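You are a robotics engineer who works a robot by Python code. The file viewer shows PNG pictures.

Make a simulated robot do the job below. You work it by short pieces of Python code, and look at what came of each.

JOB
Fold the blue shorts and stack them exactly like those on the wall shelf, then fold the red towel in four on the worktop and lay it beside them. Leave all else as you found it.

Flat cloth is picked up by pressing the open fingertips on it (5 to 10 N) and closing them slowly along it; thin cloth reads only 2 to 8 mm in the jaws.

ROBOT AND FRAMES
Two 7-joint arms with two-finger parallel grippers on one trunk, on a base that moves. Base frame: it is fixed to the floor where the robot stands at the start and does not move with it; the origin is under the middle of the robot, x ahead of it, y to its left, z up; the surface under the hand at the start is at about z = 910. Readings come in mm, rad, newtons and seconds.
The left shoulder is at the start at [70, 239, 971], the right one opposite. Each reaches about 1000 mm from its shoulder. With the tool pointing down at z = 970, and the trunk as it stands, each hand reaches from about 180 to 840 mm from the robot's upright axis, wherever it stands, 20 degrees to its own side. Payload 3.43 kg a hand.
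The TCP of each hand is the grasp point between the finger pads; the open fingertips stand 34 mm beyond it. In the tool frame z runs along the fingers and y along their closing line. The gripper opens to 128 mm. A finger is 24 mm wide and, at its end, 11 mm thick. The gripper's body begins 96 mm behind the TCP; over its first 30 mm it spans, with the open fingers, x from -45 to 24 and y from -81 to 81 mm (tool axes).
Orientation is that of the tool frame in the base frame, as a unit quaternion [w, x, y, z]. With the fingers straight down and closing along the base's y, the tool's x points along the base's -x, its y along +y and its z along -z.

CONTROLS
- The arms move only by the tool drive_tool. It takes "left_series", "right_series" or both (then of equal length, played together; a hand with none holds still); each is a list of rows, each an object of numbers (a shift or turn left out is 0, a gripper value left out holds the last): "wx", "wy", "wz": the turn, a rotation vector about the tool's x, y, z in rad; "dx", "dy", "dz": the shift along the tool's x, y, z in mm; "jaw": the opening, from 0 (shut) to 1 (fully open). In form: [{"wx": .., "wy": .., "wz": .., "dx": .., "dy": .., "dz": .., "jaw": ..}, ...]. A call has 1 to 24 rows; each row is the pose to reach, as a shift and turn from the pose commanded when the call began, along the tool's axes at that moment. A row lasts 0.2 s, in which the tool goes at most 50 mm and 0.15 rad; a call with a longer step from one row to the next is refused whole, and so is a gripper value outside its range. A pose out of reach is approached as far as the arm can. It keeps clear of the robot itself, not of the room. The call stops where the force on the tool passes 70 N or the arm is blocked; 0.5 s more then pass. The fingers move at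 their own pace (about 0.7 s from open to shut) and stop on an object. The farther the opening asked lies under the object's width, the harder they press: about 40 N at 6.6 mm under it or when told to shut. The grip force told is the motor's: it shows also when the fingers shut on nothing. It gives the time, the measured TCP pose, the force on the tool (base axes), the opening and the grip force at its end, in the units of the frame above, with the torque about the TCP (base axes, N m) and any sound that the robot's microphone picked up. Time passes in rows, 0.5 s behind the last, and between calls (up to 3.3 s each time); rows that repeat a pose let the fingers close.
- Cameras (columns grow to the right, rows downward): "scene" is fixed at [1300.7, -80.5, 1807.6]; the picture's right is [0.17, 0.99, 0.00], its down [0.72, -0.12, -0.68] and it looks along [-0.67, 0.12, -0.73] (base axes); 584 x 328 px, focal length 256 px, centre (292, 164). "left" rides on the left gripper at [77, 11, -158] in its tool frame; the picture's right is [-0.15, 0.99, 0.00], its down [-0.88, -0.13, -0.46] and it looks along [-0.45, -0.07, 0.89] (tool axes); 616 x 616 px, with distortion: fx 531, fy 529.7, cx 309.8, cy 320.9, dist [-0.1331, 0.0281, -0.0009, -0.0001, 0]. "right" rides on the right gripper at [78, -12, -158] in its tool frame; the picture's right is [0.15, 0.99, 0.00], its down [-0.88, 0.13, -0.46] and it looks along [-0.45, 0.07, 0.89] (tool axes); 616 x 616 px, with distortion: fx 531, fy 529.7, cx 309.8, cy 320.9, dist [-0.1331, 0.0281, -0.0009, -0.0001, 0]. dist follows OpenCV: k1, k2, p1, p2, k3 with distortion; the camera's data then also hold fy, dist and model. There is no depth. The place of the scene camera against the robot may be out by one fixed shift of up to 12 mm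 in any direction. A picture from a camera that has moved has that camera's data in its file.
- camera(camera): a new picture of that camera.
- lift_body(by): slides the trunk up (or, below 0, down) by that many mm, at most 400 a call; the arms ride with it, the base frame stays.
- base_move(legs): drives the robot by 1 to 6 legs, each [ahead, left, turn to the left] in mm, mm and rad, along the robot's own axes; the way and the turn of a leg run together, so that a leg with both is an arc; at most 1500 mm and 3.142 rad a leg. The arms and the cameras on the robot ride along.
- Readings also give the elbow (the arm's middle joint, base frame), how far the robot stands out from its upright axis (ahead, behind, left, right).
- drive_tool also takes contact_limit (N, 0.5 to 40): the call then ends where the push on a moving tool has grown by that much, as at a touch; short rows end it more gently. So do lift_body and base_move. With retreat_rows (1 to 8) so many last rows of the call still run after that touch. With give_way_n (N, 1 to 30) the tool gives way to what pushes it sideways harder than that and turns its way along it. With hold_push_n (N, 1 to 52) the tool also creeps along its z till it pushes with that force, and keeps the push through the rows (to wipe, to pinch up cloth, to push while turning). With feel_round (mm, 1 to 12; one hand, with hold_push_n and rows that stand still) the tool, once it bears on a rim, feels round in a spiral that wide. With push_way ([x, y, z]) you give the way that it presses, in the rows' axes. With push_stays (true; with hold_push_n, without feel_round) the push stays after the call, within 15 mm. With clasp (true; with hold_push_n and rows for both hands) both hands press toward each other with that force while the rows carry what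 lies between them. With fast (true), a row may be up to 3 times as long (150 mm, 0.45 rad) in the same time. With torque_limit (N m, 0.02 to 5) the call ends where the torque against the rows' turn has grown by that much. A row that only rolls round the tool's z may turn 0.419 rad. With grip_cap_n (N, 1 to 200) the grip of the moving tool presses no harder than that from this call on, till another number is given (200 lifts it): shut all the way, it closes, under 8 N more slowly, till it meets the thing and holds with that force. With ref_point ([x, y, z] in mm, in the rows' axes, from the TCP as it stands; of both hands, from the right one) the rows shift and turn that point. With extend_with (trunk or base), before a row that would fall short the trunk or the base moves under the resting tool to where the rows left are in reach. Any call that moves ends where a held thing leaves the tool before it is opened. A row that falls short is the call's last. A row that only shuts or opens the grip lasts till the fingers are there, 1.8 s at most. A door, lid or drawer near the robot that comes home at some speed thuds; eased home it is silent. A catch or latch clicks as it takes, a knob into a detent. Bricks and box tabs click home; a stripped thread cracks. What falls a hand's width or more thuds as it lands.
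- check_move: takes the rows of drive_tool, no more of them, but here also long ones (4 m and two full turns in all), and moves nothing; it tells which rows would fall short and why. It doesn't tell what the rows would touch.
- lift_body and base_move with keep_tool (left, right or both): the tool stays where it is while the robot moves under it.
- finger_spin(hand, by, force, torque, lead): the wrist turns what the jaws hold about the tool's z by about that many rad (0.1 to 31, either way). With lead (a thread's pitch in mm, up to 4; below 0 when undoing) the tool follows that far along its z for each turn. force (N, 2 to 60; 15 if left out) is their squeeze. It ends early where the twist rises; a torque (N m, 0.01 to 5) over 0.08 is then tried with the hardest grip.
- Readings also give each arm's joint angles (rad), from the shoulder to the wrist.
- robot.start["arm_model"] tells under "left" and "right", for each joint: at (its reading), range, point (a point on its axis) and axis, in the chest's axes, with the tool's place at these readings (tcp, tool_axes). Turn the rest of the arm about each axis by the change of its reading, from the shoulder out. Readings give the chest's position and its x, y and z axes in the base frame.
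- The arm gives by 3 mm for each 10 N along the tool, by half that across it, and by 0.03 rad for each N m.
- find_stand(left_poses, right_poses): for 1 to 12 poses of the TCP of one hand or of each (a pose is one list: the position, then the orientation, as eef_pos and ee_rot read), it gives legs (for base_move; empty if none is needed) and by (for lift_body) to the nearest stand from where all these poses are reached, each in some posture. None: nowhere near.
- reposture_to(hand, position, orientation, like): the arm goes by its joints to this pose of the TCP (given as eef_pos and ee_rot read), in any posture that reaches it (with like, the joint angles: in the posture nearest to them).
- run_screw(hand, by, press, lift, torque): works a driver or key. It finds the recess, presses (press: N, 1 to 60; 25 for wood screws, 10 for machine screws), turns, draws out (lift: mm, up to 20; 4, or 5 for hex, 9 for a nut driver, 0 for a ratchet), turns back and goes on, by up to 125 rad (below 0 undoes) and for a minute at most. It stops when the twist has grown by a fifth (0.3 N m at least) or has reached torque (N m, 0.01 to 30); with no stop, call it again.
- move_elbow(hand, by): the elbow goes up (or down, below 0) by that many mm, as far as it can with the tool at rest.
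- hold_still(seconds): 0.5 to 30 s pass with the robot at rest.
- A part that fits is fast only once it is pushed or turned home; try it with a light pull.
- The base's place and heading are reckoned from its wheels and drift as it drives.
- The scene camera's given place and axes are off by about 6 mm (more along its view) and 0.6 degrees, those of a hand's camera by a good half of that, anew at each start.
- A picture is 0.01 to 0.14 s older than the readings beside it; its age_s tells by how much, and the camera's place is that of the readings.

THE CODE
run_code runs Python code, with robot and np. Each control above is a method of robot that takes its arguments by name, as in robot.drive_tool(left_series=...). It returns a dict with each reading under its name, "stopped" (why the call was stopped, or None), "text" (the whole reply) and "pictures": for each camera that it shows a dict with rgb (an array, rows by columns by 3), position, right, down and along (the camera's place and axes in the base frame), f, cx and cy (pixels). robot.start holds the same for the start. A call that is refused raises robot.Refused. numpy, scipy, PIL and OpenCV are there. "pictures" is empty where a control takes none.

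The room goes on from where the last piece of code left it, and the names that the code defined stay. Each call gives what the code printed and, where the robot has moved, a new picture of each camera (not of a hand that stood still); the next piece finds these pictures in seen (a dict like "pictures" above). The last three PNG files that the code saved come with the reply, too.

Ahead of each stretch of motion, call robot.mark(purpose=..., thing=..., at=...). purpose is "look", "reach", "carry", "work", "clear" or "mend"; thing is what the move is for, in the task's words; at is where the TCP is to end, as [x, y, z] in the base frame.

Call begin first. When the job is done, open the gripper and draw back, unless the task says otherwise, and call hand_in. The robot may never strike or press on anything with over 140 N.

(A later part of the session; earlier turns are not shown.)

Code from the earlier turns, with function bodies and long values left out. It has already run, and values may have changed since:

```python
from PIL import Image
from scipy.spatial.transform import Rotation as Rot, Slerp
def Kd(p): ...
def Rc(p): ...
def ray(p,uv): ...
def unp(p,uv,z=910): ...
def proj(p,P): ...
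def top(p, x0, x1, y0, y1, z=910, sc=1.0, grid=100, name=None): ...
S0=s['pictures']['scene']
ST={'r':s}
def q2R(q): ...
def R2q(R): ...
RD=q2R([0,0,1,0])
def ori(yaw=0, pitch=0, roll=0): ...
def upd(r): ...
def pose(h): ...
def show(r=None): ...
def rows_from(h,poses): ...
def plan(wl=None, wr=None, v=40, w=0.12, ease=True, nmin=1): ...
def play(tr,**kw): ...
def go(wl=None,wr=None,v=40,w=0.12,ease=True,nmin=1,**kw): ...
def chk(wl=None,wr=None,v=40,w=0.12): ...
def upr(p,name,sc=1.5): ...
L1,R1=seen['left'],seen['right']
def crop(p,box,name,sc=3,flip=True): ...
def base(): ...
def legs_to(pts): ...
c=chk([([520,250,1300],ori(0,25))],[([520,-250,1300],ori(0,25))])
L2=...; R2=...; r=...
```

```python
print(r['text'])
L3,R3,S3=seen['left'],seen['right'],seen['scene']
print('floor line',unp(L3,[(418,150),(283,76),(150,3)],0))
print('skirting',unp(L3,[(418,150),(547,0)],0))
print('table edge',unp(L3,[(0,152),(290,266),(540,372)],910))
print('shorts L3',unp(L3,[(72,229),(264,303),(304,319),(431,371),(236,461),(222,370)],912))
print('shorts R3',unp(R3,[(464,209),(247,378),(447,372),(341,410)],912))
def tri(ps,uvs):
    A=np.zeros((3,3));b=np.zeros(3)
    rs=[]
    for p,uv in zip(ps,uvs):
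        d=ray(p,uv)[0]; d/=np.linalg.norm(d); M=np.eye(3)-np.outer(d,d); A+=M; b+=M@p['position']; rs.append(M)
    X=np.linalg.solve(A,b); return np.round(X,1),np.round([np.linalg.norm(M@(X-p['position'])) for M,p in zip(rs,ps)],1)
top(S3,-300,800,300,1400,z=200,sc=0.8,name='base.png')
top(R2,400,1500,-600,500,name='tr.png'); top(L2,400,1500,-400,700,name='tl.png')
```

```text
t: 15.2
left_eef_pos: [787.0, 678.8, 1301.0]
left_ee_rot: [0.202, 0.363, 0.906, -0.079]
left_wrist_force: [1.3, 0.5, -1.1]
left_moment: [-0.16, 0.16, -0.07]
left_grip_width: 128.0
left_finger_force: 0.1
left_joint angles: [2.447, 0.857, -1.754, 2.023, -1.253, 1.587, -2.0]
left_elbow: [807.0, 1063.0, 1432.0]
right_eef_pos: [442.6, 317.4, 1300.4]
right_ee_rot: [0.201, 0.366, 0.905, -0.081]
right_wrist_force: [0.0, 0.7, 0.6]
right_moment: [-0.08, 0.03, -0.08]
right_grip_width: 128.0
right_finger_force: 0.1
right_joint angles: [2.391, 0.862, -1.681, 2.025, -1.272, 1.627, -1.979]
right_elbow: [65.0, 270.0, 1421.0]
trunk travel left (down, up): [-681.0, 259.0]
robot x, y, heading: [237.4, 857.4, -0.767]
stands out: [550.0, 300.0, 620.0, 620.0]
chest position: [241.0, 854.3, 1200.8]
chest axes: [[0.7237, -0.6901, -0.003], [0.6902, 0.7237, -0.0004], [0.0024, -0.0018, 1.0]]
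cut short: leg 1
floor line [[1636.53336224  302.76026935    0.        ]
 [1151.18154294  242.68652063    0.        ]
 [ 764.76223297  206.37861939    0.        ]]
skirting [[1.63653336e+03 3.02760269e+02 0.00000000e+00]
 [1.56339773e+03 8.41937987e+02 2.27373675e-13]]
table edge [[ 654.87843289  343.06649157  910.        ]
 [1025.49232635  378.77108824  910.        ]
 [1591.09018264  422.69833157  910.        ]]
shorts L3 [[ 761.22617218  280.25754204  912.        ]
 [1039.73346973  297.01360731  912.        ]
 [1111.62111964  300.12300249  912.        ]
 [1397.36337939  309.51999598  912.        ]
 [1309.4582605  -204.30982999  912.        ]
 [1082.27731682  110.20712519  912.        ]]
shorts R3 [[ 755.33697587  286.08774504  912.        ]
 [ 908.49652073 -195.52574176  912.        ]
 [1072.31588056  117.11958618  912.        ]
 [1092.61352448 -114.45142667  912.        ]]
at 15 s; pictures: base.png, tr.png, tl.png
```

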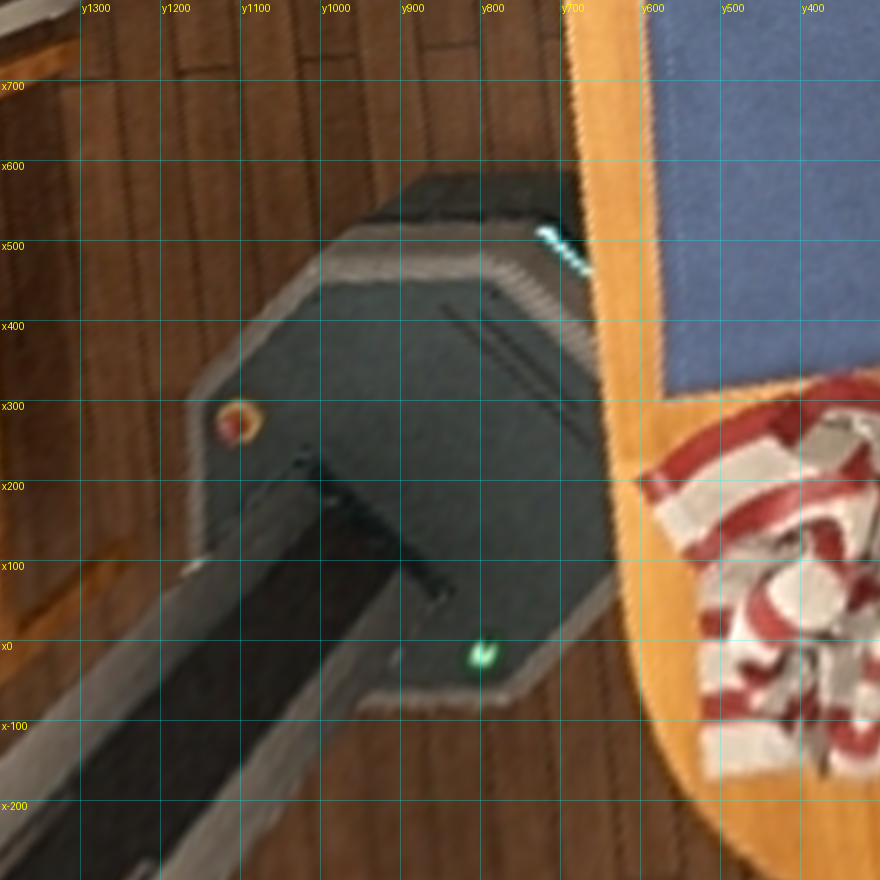

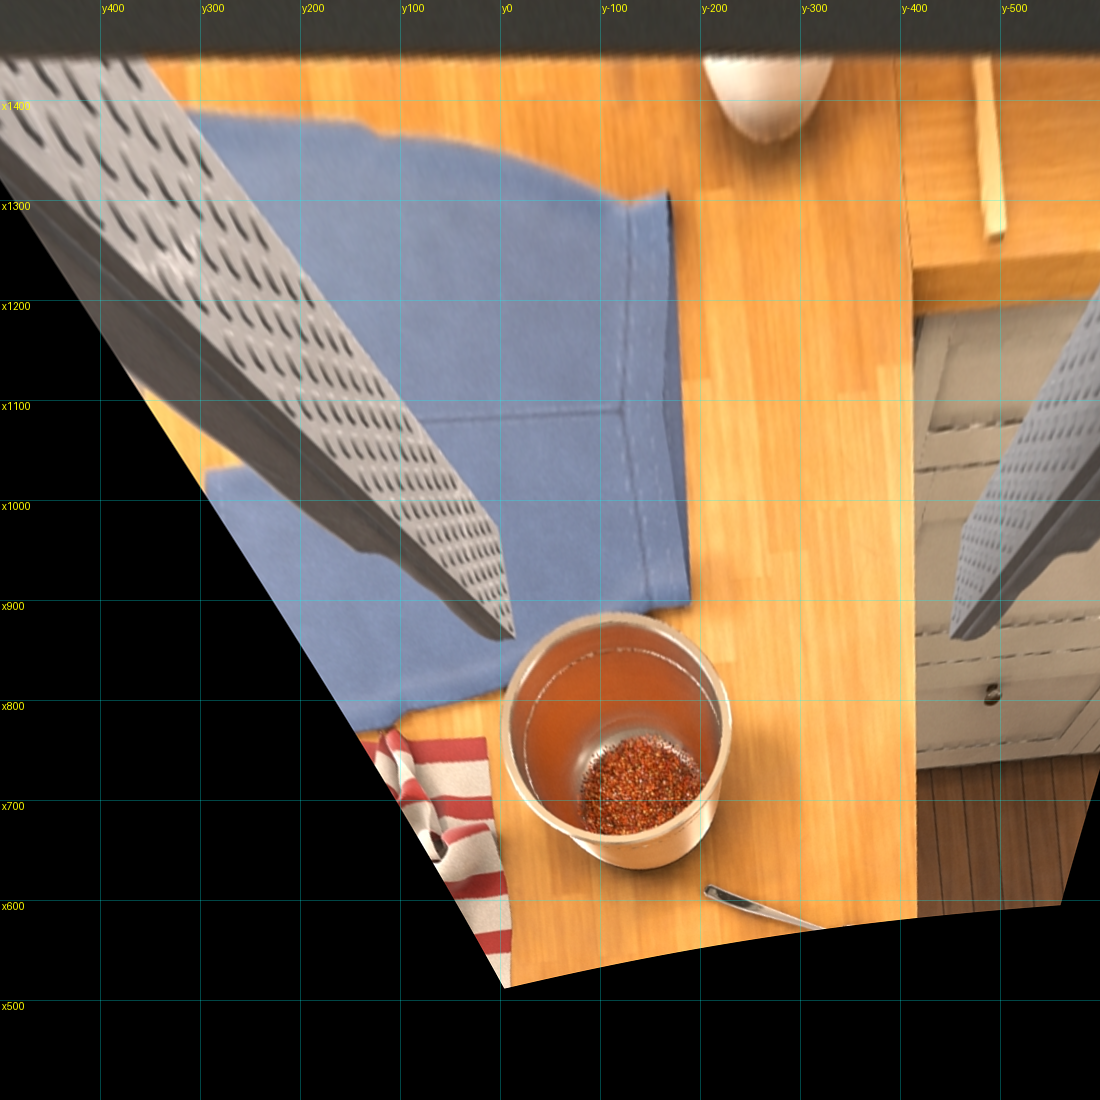

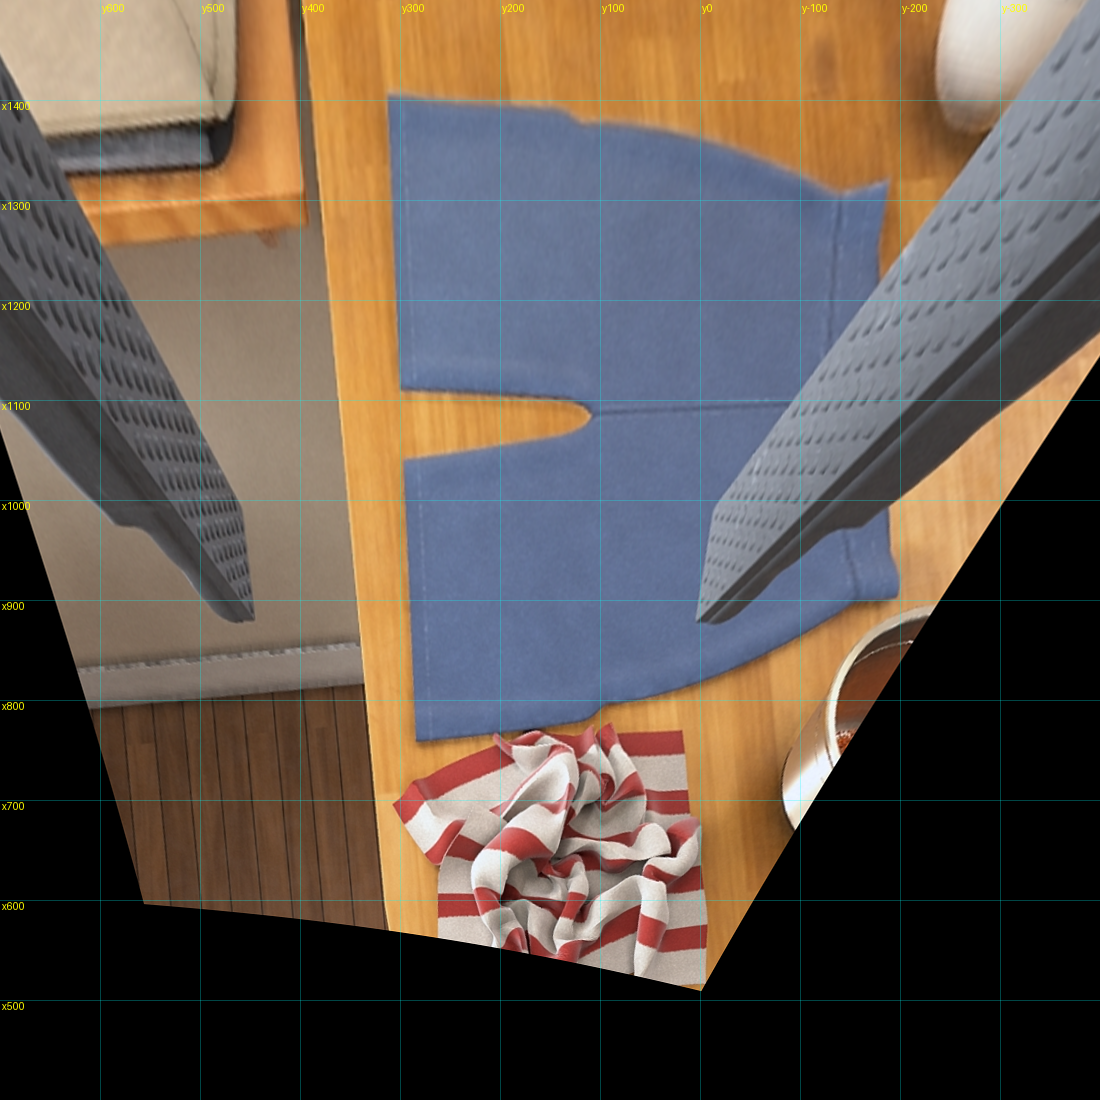

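```python
def xf(p,R,frm,to):
    # pose given for robot at 'frm' (x,y,deg) -> same relative pose for robot at 'to'
    d=Rot.from_euler('z',to[2]-frm[2],degrees=True)
    q=d.apply(np.array(p,float)-[frm[0],frm[1],0])+[to[0],to[1],0]
    return q,d*R
def bd():
    b=base(); return (b[0],b[1],np.degrees(b[2]))
def at(stand,p,R,j=None):
    q,RR=xf(p,R,stand,bd()); return (q,RR,j)
S1=(900,590,-45)
wl=[at(S1,[1320,590,1250],ori(3,5)),at(S1,[1380,285,1050],ori(-90,0)),at(S1,[1380,285,945],ori(-90,0))]
wr=[at(S1,[1240,-80,1150],ori(-88,12)),at(S1,[1285,-145,1050],ori(-88,12)),at(S1,[1285,-145,945],ori(-88,12))]
chk(wl,wr)
S2=(550,565,-45)
chk(wl+[at(S1,[1230,280,1150],ori(-88,0)),at(S2,[880,265,1120],ori(-88,0,15)),at(S2,[790,258,965],ori(-88,0,30))],
    wr+[at(S1,[1200,-150,1100],ori(-88,12)),at(S2,[950,-160,1060],ori(-88,12,10)),at(S2,[935,-165,965],ori(-88,12,10))])
print(ori(-90,0,30).as_matrix())
```

```text
25 rows: every row is in reach
48 rows: every row is in reach
[[-1.17961196e-16  8.66025404e-01  5.00000000e-01]
 [ 1.00000000e+00  1.04083409e-16  1.11022302e-16]
 [ 0.00000000e+00  5.00000000e-01 -8.66025404e-01]]
at 15 s; pictures: scene
```

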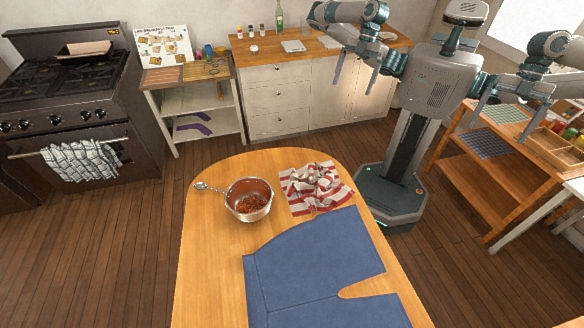

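```python
robot.mark(purpose='reach',thing='blue shorts',at=[1240,-80,1180])
r=go([at(S1,[1320,590,1250],ori(3,5))],[at(S1,[1240,-80,1180],ori(-88,12))]); show(r)
e=np.array(r['left_elbow']); ew,_=xf(e,RD,bd(),S1); print('elbow at stand',ew)
if ew[0]<1510:
    lg=legs_to([S1]); print(lg)
    r=upd(robot.base_move(legs=lg)); show(r)
```

```text
t 17.6 stopped None base [237.4, 857.4, -0.767] chest z 1200.2
  left [ 657.6  865.6 1249.6] z [ 0.09  0.01 -1.  ] y [-0.07  1.    0.  ] F [1.3, 0.4, -1.5] w 128.0 gf 0.1 elb [777.0, 1165.0, 1417.0]
  right [ 590.1  193.8 1180.1] z [ 0.01 -0.21 -0.98] y [1.   0.06 0.  ] F [-0.8, 0.2, 2.3] w 128.0 gf 0.1 elb [247.0, 266.0, 1382.0]
  > left joints allow a turn about the tool's z of: [2.269, -4.014]
  > right joints allow a turn about the tool's z of: [4.712, -1.396]
elbow at stand [1445.16763312  887.62085243 1417.        ]
[[660.1614272532099, 273.3913155414311, -0.018398163397448264]]
t 21.7 stopped None base [895.6, 595.7, -0.785] chest z 1200.2
  left [1316.4  593.7 1249. ] z [ 0.09  0.01 -1.  ] y [-0.05  1.    0.  ] F [0.4, -0.5, -1.2] w 128.0 gf 0.1 elb [1440.0, 891.0, 1417.0]
  right [1234.5  -76.  1180. ] z [ 0.01 -0.21 -0.98] y [ 1.    0.03 -0.  ] F [-0.8, 0.0, 2.0] w 128.0 gf 0.1 elb [891.0, 3.0, 1383.0]
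at 22 s; pictures: scene, right, left
```

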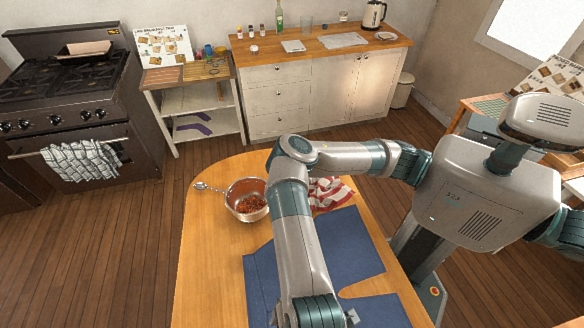

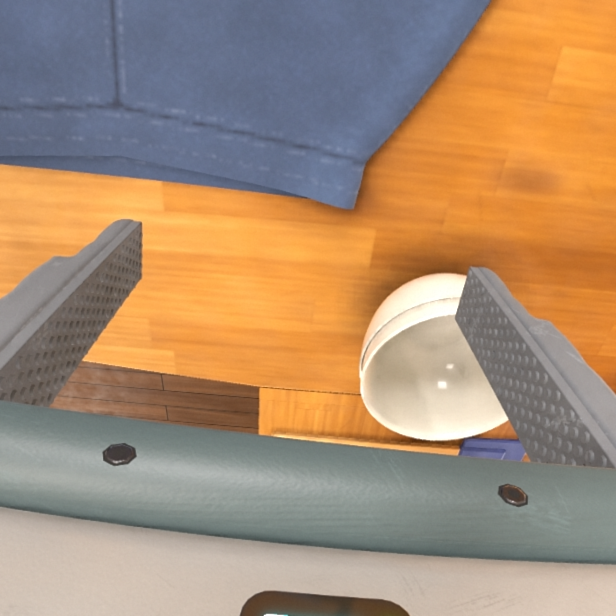

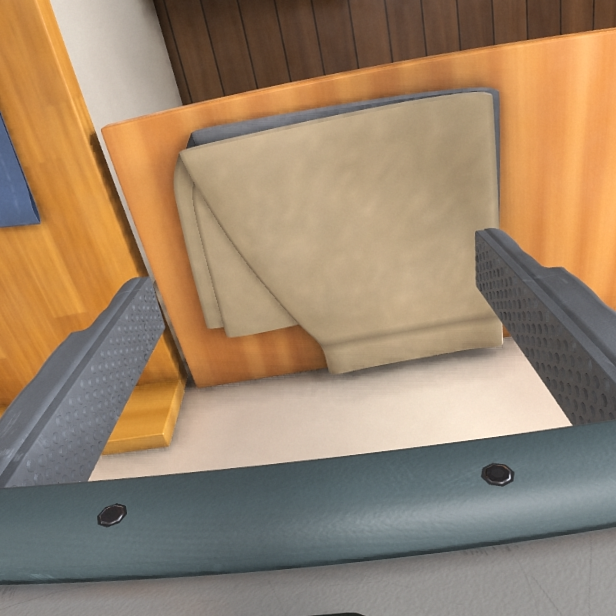

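```python
L4,R4,S4=seen['left'],seen['right'],seen['scene']
def c1(x,y): return (160+(1520-x)/4-0.5,50+(640-y)/4-0.5)
for nm,a,b in [('shelf FR',c1(1368,470),(103,128)),('shelf BR',c1(1403,185),(196,387)),('waist R',c1(1102,155),(331,374)),('waist L',c1(778,163),(503,345)),('hem up',c1(1270,203),(228,337)),('hem low',c1(1303,217),(208,328)),('fold R',c1(1193,368),(181,153)),('fold L',c1(603,366),(492,95))]:
    print(nm,tri([L1,L4],[a,b]))
top(L4,1250,1700,350,900,z=945,sc=2,grid=50,name='tl.png')
top(R4,1050,1500,-380,50,z=915,sc=2,grid=50,name='tr.png')
crop(L4,(150,60,540,400),'l.png',3)
```

```text
shelf FR (array([1306.6,  404.3,  910.5]), array([5.3, 5.3]))
shelf BR (array([1608.4,  430.9,  913.8]), array([3.6, 3.6]))
waist R (array([1584.9,  590.4,  940.8]), array([4.4, 4.4]))
waist L (array([1563. ,  776.3,  944.7]), array([4.4, 4.4]))
hem up (array([1528.4,  485.9,  935.6]), array([4.4, 4.4]))
hem low (array([1516.3,  466.6,  933.1]), array([4.1, 4.1]))
fold R (array([1331.4,  479.1,  941. ]), array([5., 5.]))
fold L (array([1306.2,  746.5,  944.1]), array([3.3, 3.3]))
at 22 s; pictures: tl.png, tr.png, l.png
```

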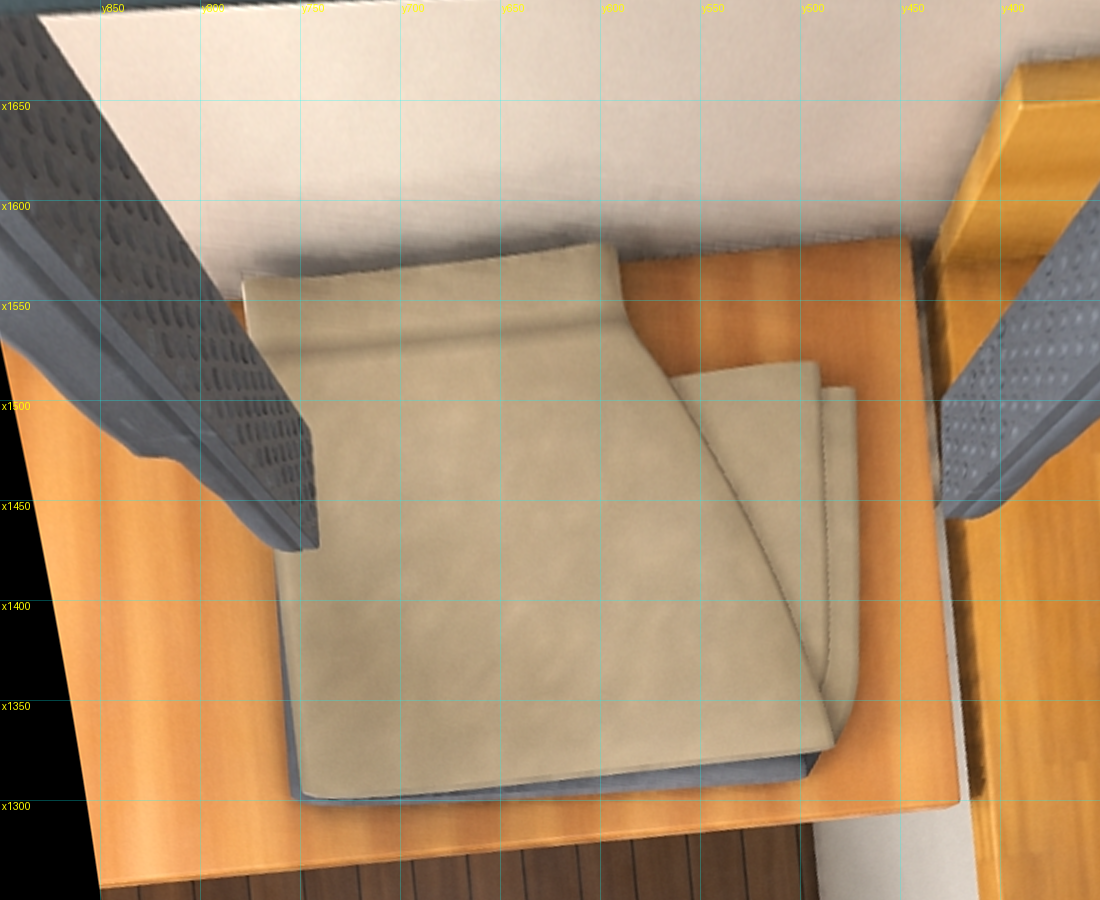

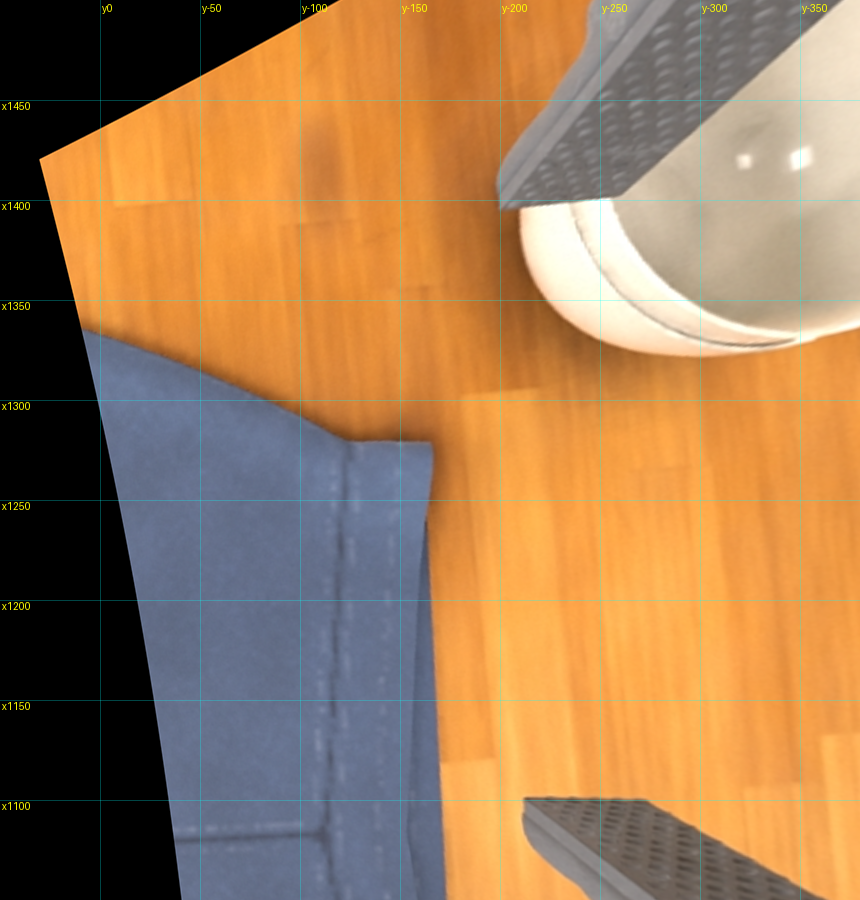

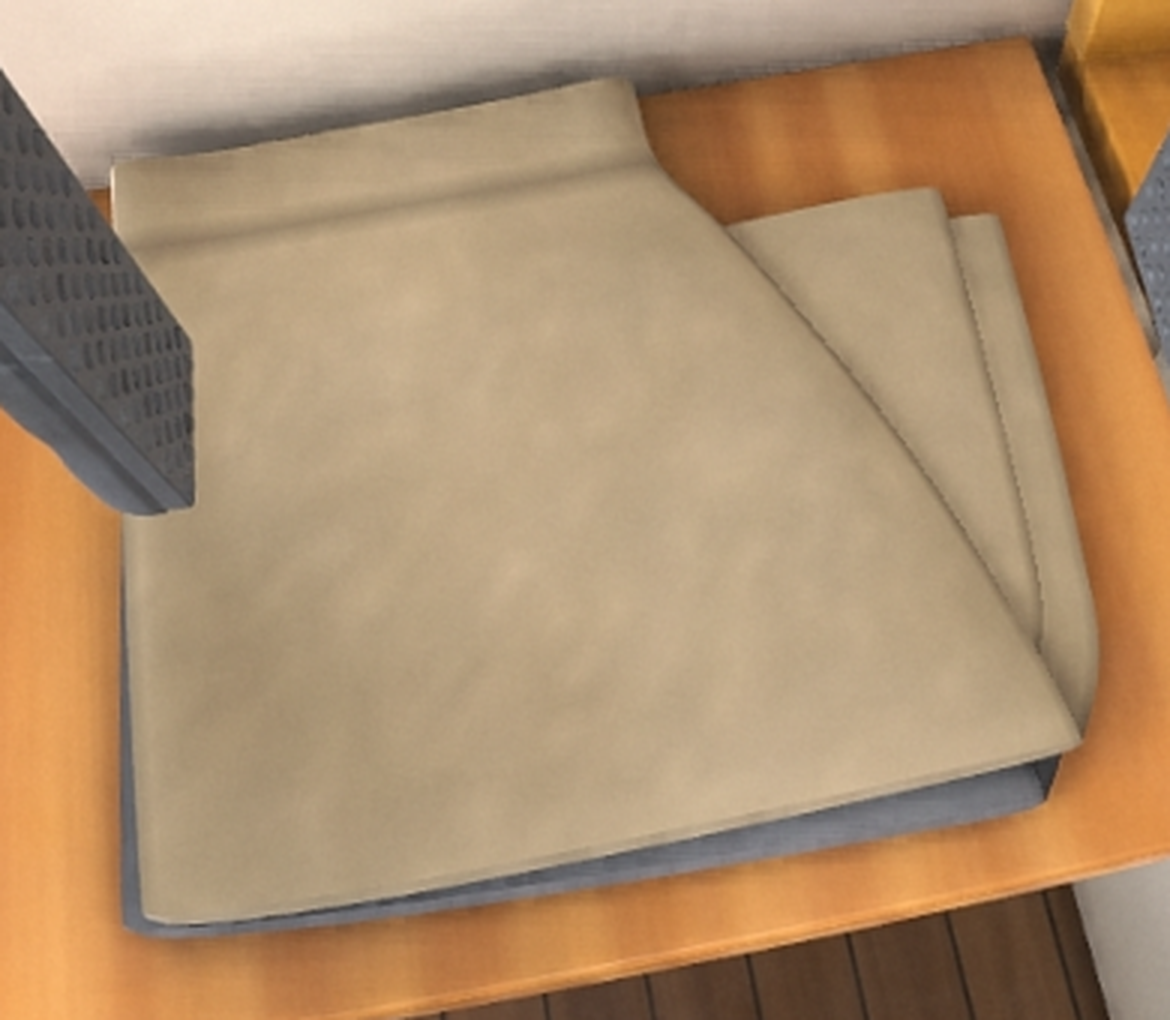

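```python
S1=(855,582,-38)
robot.mark(purpose='reach',thing='blue shorts',at=[1262,-136,1010])
r=upd(robot.base_move(legs=legs_to([S1]))); show(r)
wl=[([1310,420,1180],ori(-45,2),0.48),([1368,285,1010],ori(-87,0),0.48)]
wr=[([1265,-90,1100],ori(-88,12),0.45),([1260,-136,1010],ori(-88,12),0.45)]
c=chk(wl,wr)
if 'every row' in c['text']:
    r=go(wl,wr); show(r)
```

```text
t 23.6 stopped None base [854.0, 578.3, -0.666] chest z 1200.2
  left [1272.2  630.5 1249.3] z [ 0.08  0.02 -1.  ] y [-0.17  0.99  0.  ] F [0.8, -0.2, -1.2] w 128.0 gf 0.0 elb [1361.0, 940.0, 1417.0]
  right [1271.1  -44.  1180. ] z [ 0.03 -0.21 -0.98] y [ 0.99  0.15 -0.  ] F [-1.2, 0.5, 2.4] w 128.0 gf 0.1 elb [922.0, -6.0, 1382.0]
16 rows: every row is in reach
t 27.3 stopped None base [854.0, 578.3, -0.666] chest z 1200.2
  left [1365.8  284.9 1010.5] z [ 0.01  0.   -1.  ] y [1.   0.05 0.01] F [-0.1, -1.0, 1.2] w 61.7 gf 0.0 elb [1458.0, 608.0, 1300.0]
  right [1258.9 -136.6 1010.4] z [ 0.   -0.21 -0.98] y [ 1.    0.03 -0.  ] F [-1.7, 0.2, 2.6] w 57.4 gf 0.0 elb [921.0, -40.0, 1289.0]
  > left joints allow a turn about the tool's z of: [0.175, -6.109]
  > right joints allow a turn about the tool's z of: [4.712, -1.396]
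at 27 s; pictures: scene, right, left
```

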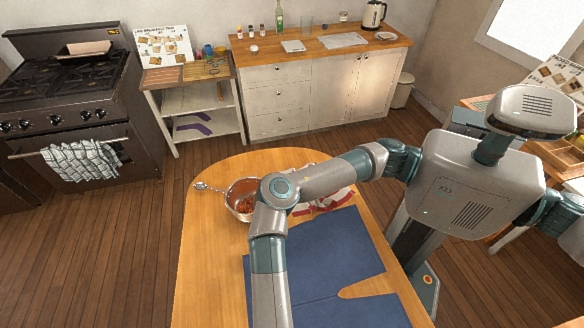

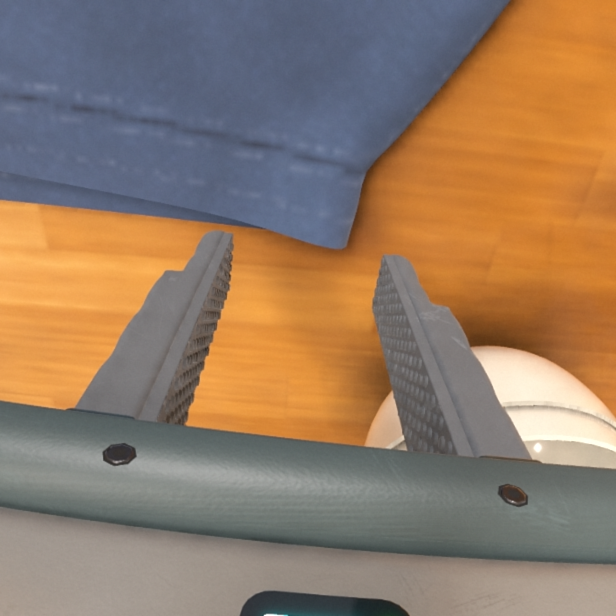

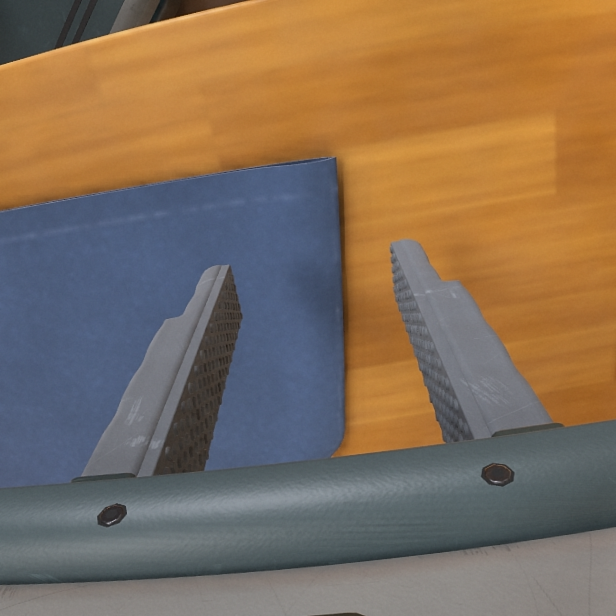

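```python
L5,R5,S5=seen['left'],seen['right'],seen['scene']
print('D',unp(L5,[(336,157),(345,300),(100,193)],915))
print('C',tri([R4,R5],[(353,208),(345,248)]),tri([R4,R5],[(365,162),(365,172)]))
print(unp(R5,[(345,248),(365,172)],915),unp(R5,[(345,248),(365,172)],922))
# finger tips check
for h,p in(('left',L5),('right',R5)):
    P,R=pose(h); w=ST['r'][h+'_grip_width']/2
    print(h,proj(p,[P+R.apply([x,y,34]) for x in(12,8,-8) for y in(-w,w)]).round())
print('A,B scene',unp(S0,np.array([[1067,613],[728,767]])/3-0.33,915),unp(S0,np.array([[1067,613],[728,767]])/3-0.33,922))
print('seam',unp(R4,[(118,105),(111,0)],920))
top(L5,1250,1500,100,400,z=915,sc=3,grid=50,name='tl.png')
```

```text
D [[1382.22149355  317.00124785  915.        ]
 [1381.50438031  242.63204514  915.        ]
 [1266.36466807  312.1225567   915.        ]]
C (array([1278.9, -162.9,  918.5]), array([0.4, 0.4])) (array([1279.5, -122.7,  916. ]), array([0.4, 0.4]))
[[1279.84690152 -164.98158356  915.        ]
 [1280.10365038 -122.95192433  915.        ]] [[1278.79160507 -160.90728465  922.        ]
 [1279.04066684 -120.13599845  922.        ]]
left [[225. 254.]
 [385. 231.]
 [227. 263.]
 [386. 241.]
 [236. 300.]
 [390. 280.]]
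right [[237. 236.]
 [387. 257.]
 [236. 246.]
 [384. 267.]
 [233. 284.]
 [376. 303.]]
A,B scene [[ 748.91328298  281.3573595   915.        ]
 [ 890.39429176 -190.38414033  915.        ]] [[ 753.2405371   278.51958052  922.        ]
 [ 893.61201522 -189.52240049  922.        ]]
seam [[1085.16020571 -109.90687912  920.        ]
 [1080.90614533  -36.29827476  920.        ]]
at 27 s; pictures: tl.png
```

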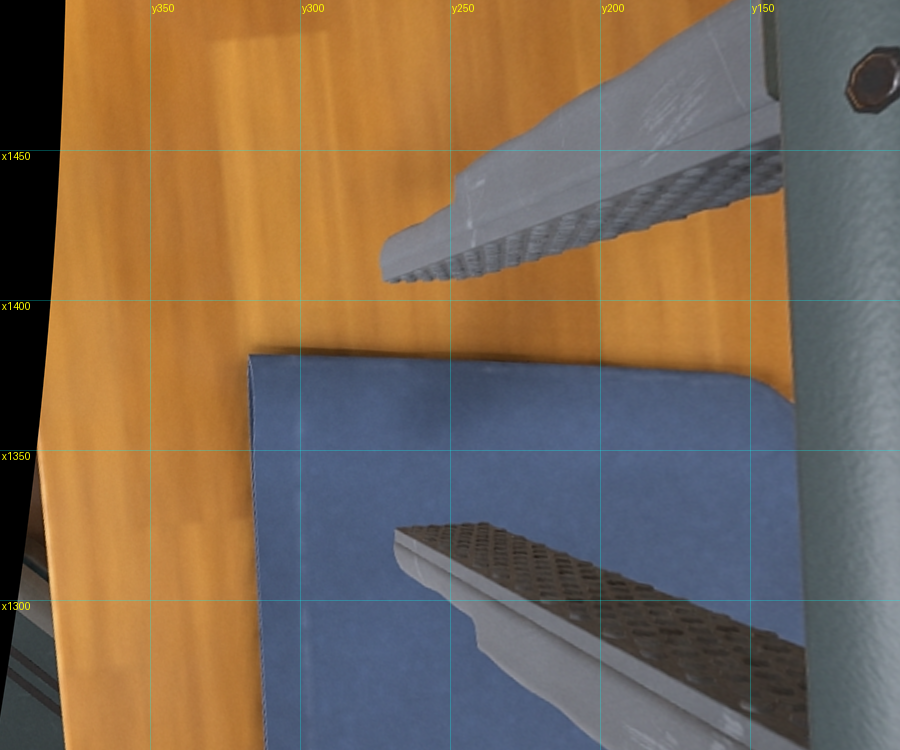

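```python
def pinch(hs,w0,comp,push=7,pre=5,step=6):
    # comp[h]: -1 keeps the finger on tool -y still, +1 the finger on +y, 0 symmetric
    ws=list(np.arange(w0-step,10,-step))+[0,0,0]
    a={}
    for h in hs:
        rows=[dict(dz=0.0) for _ in range(pre)]
        for w in ws: rows.append(dict(dy=float(comp[h]*(w0-max(w,8))/2),jaw=float(w/128)))
        a[h+'_series']=rows
    return upd(robot.drive_tool(**a,hold_push_n=push))
robot.mark(purpose='reach',thing='blue shorts',at=[1347,297,950])
r=go([([1347,297,957],ori(-88,0),54/128)],[([1246,-134,960],ori(-88,12),54/128)],v=22); show(r)
robot.mark(purpose='work',thing='blue shorts',at=[1324,297,947])
r=pinch(['left','right'],54,dict(left=-1,right=-1)); show(r)
```

```text
t 29.4 stopped None base [854.0, 578.3, -0.666] chest z 1200.1
  left [1348.   296.5  957.3] z [-0. -0. -1.] y [ 1.    0.04 -0.  ] F [0.2, -1.7, 1.0] w 53.6 gf 0.0 elb [1465.0, 609.0, 1269.0]
  right [1247.  -134.3  960.2] z [ 0.01 -0.21 -0.98] y [1.   0.03 0.01] F [-1.4, 0.1, 2.1] w 54.2 gf 0.0 elb [911.0, -49.0, 1265.0]
  > left joints allow a turn about the tool's z of: [0.349, -5.934]
  > right joints allow a turn about the tool's z of: [4.538, -1.396]
t 32.7 stopped None base [854.0, 578.3, -0.666] chest z 1200.2
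  left [1325.4  294.8  946.8] z [-0.01 -0.01 -1.  ] y [ 1.    0.04 -0.01] F [1.8, -1.6, 7.3] w 2.8 gf 11.2 elb [1463.0, 598.0, 1263.0]
  right [1223.8 -137.5  950.3] z [ 0.02 -0.21 -0.98] y [1.   0.04 0.01] F [-1.4, 0.1, 2.6] w 0.0 gf 28.6 elb [889.0, -57.0, 1261.0]
  > left joints allow a turn about the tool's z of: [0.349, -5.934]
  > right joints allow a turn about the tool's z of: [4.538, -1.396]
at 33 s; pictures: scene, right, left
```

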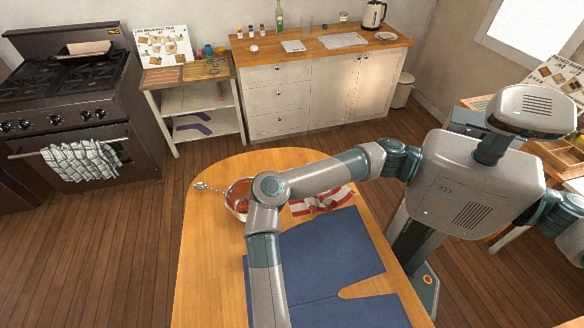

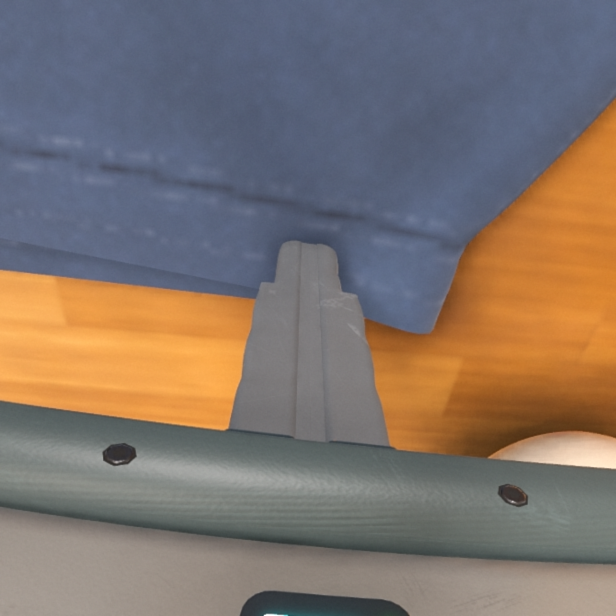

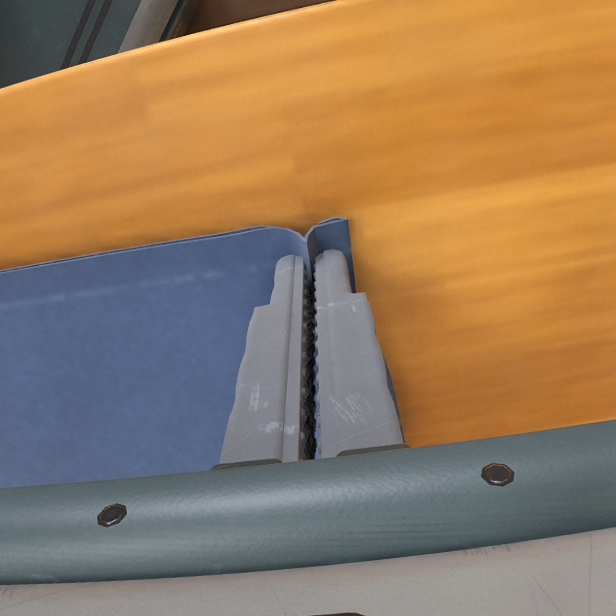

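```python
robot.mark(purpose='mend',thing='blue shorts',at=[1246,-134,947])
r=go(None,[([1228,-135,957],ori(-88,12),54/128),([1246,-134,955],ori(-88,12),54/128)],v=12); show(r)
def press(hs,push=7,n=6,**kw): return upd(robot.drive_tool(**{h+'_series':[dict(dz=0.0)]*n for h in hs},hold_push_n=push,**kw))
f0=r['right_wrist_force'][2]
r=press(['right'],8,8); show(r)
if r['right_wrist_force'][2]-f0>4.5:
    robot.mark(purpose='work',thing='blue shorts',at=[1224,-136,947])
    r=pinch(['right'],54,dict(right=-1),push=8,pre=1); show(r)
```

```text
t 33.9 stopped None base [854.0, 578.3, -0.666] chest z 1200.2
  left [1325.3  294.9  946.8] z [-0.01 -0.   -1.  ] y [ 1.    0.04 -0.01] F [1.8, -2.0, 7.8] w 2.8 gf 11.0 elb [1463.0, 598.0, 1263.0]
  right [1246.3 -133.   955.3] z [ 0.   -0.21 -0.98] y [ 1.    0.03 -0.01] F [-1.8, -0.8, 2.7] w 54.2 gf 0.0 elb [913.0, -49.0, 1262.0]
  > right joints allow a turn about the tool's z of: [4.538, -1.396]
t 35.7 stopped None base [854.0, 578.3, -0.666] chest z 1200.2
  left [1325.2  295.1  946.8] z [-0.01 -0.   -1.  ] y [ 1.    0.04 -0.01] F [1.7, -3.1, 7.2] w 2.8 gf 11.4 elb [1463.0, 598.0, 1262.0]
  right [1246.2 -135.   948.6] z [ 0.   -0.21 -0.98] y [ 1.    0.03 -0.  ] F [-1.1, 1.2, 6.0] w 54.2 gf 0.1 elb [914.0, -49.0, 1257.0]
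  > right joints allow a turn about the tool's z of: [4.538, -1.396]
at 36 s; pictures: scene, right
```

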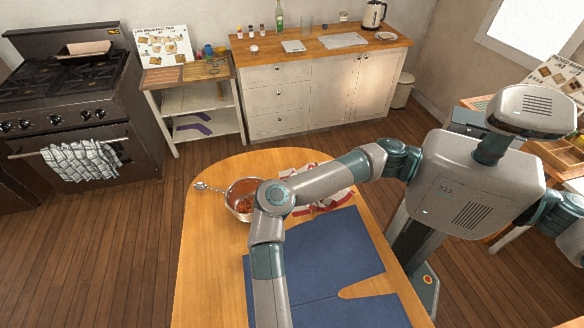

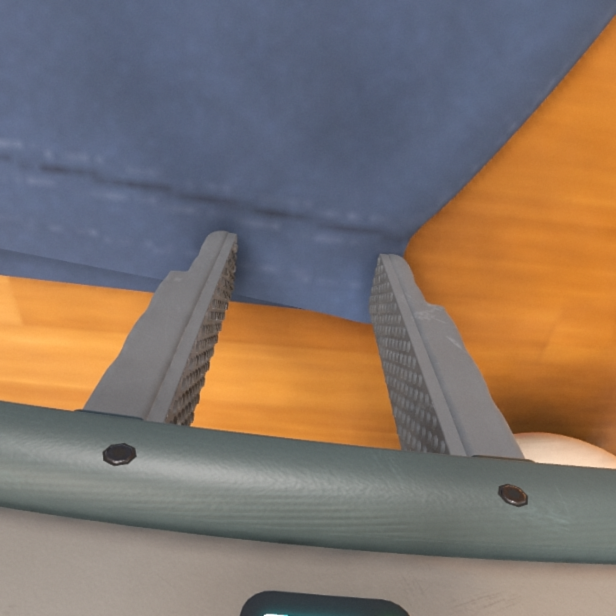

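```python
robot.mark(purpose='work',thing='blue shorts',at=[1224,-136,947])
r=pinch(['right'],54,dict(right=-1),push=10,pre=4); show(r)
```

```text
t 38.9 stopped None base [854.0, 578.3, -0.666] chest z 1200.2
  left [1325.1  295.2  946.8] z [-0.01 -0.01 -1.  ] y [ 1.    0.04 -0.01] F [1.5, -2.8, 7.1] w 2.8 gf 11.4 elb [1463.0, 598.0, 1262.0]
  right [1224.5 -135.2  948.5] z [ 0.01 -0.21 -0.98] y [1.   0.03 0.01] F [1.8, 0.9, 10.4] w 5.3 gf 40.1 elb [890.0, -57.0, 1259.0]
  > right joints allow a turn about the tool's z of: [4.538, -1.396]
at 39 s; pictures: scene, right
```

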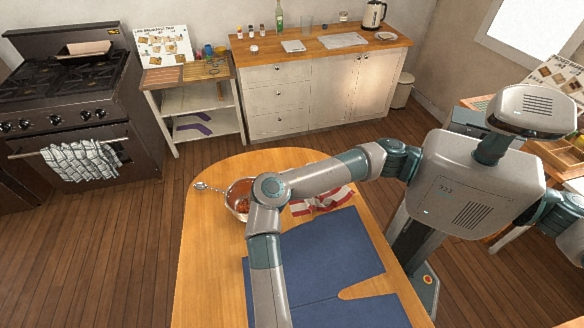

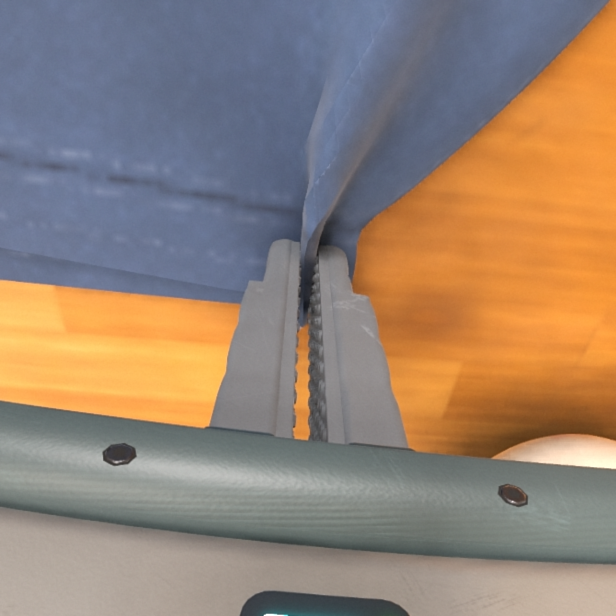

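```python
O=np.array([1085,-110,0.]); U=np.array([np.cos(np.radians(3.2)),np.sin(np.radians(3.2)),0]); V=np.array([-U[1],U[0],0]); Z=np.array([0,0,1.])
def tip(h):
    p,R=pose(h); return p+R.apply([0,0,34])
def tcp(t,R,j=None): return (np.array(t,float)-R.apply([0,0,34]),R,j)
uv={h:((tip(h)-O)@U,(tip(h)-O)@V) for h in('left','right')}; print(uv)
def arc(h,th,roll,k=0.84,z0=914):
    u,v=uv[h]; t=O+U*u*np.cos(np.radians(th))+V*v+Z*(z0+k*u*np.sin(np.radians(th)))
    return tcp(t,ori(-88,12 if h=='right' else 0,roll),0)
ths=[(20,0),(45,0),(70,3),(92,8)]
wl=[arc('left',*a) for a in ths]; wr=[arc('right',*a) for a in ths]
c=chk(wl,wr,v=28)
if 'every row' in c['text']:
    robot.mark(purpose='work',thing='blue shorts',at=[float(x) for x in wl[-1][0]])
    r=go(wl,wr,v=28); show(r)
```

```text
{'left': (np.float64(262.0952593199458), np.float64(390.93422174611214)), 'right': (np.float64(137.8599803454917), np.float64(-40.219025502903676))}
15 rows: every row is in reach
t 42.9 stopped None base [854.0, 578.3, -0.666] chest z 1199.7
  left [1048.5  278.6 1164.4] z [ 0.14  0.01 -0.99] y [0.99 0.03 0.14] F [-0.2, -1.2, -0.1] w 2.8 gf 10.6 elb [1287.0, 472.0, 1460.0]
  right [1076.9 -145.9 1059.7] z [ 0.13 -0.2  -0.97] y [0.99 0.06 0.12] F [-0.5, 0.4, 1.7] w 5.3 gf 40.7 elb [706.0, -68.0, 1287.0]
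  > left joints allow a turn about the tool's z of: [1.047, -5.934]
  > right joints allow a turn about the tool's z of: [4.538, -1.396]
at 43 s; pictures: scene, right, left
```

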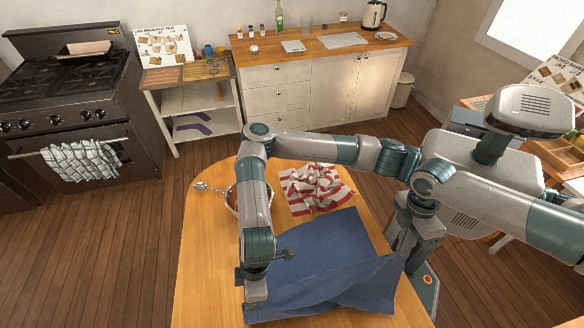

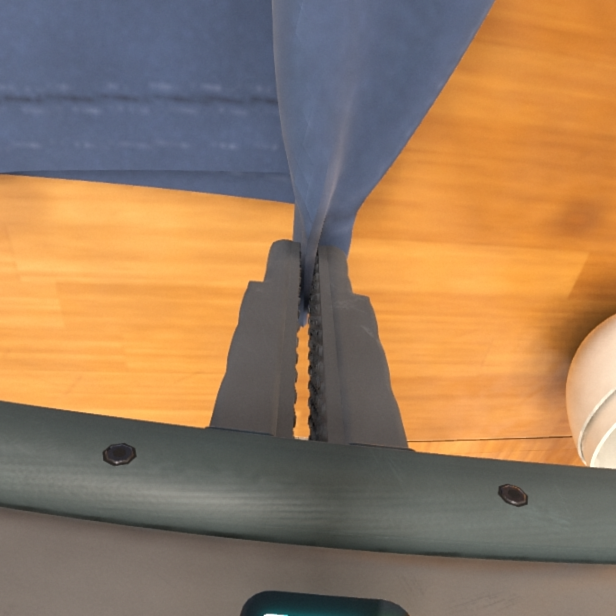

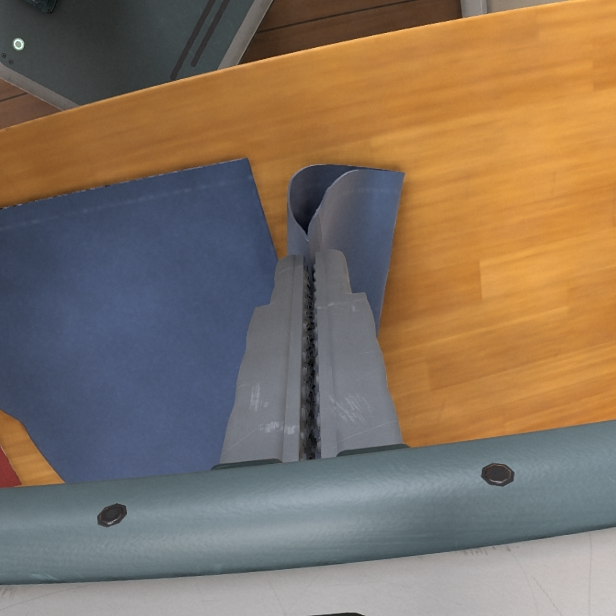

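```python
crop(seen['scene'],(230,190,430,328),'s.png',6,False)
S2=(620,562,-42)
robot.mark(purpose='work',thing='blue shorts',at=[820,265,960])
r=upd(robot.base_move(legs=legs_to([S2]),keep_tool='both')); show(r)
ths=[(115,14),(140,20),(160,24),(172,25)]
wl=[arc('left',a,b,k=0.8,z0=918) for a,b in ths]; wr=[arc('right',a,b*0.85,k=0.8,z0=926) for a,b in ths]
c=chk(wl,wr,v=28)
if 'every row' in c['text'] and not r['stopped']:
    r=go(wl,wr,v=28); show(r)
```

```text
t 48.1 stopped None base [627.7, 559.7, -0.731] chest z 1200.2
  left [1057.3  277.  1164. ] z [ 0.14  0.01 -0.99] y [0.99 0.03 0.14] F [-0.5, -2.0, 0.5] w 2.8 gf 11.2 elb [1198.0, 566.0, 1404.0]
  right [1085.6 -148.7 1060. ] z [ 0.14 -0.2  -0.97] y [0.99 0.07 0.13] F [-1.4, 0.8, 1.7] w 5.3 gf 40.1 elb [716.0, -34.0, 1300.0]
14 rows: every row is in reach
t 52.2 stopped None base [627.8, 559.8, -0.731] chest z 1200.0
  left [788.7 264.6 977.7] z [ 0.42  0.02 -0.91] y [0.91 0.04 0.42] F [0.9, -1.7, 0.3] w 2.8 gf 10.7 elb [980.0, 317.0, 1357.0]
  right [ 937.1 -151.3  972.3] z [ 0.37 -0.18 -0.91] y [0.93 0.11 0.35] F [-0.4, -0.3, 1.8] w 5.3 gf 39.9 elb [517.0, -91.0, 1252.0]
  > left joints allow a turn about the tool's z of: [1.396, -0.175]
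  > right joints allow a turn about the tool's z of: [4.538, -1.396]
at 53 s; pictures: scene, right, left, s.png
```

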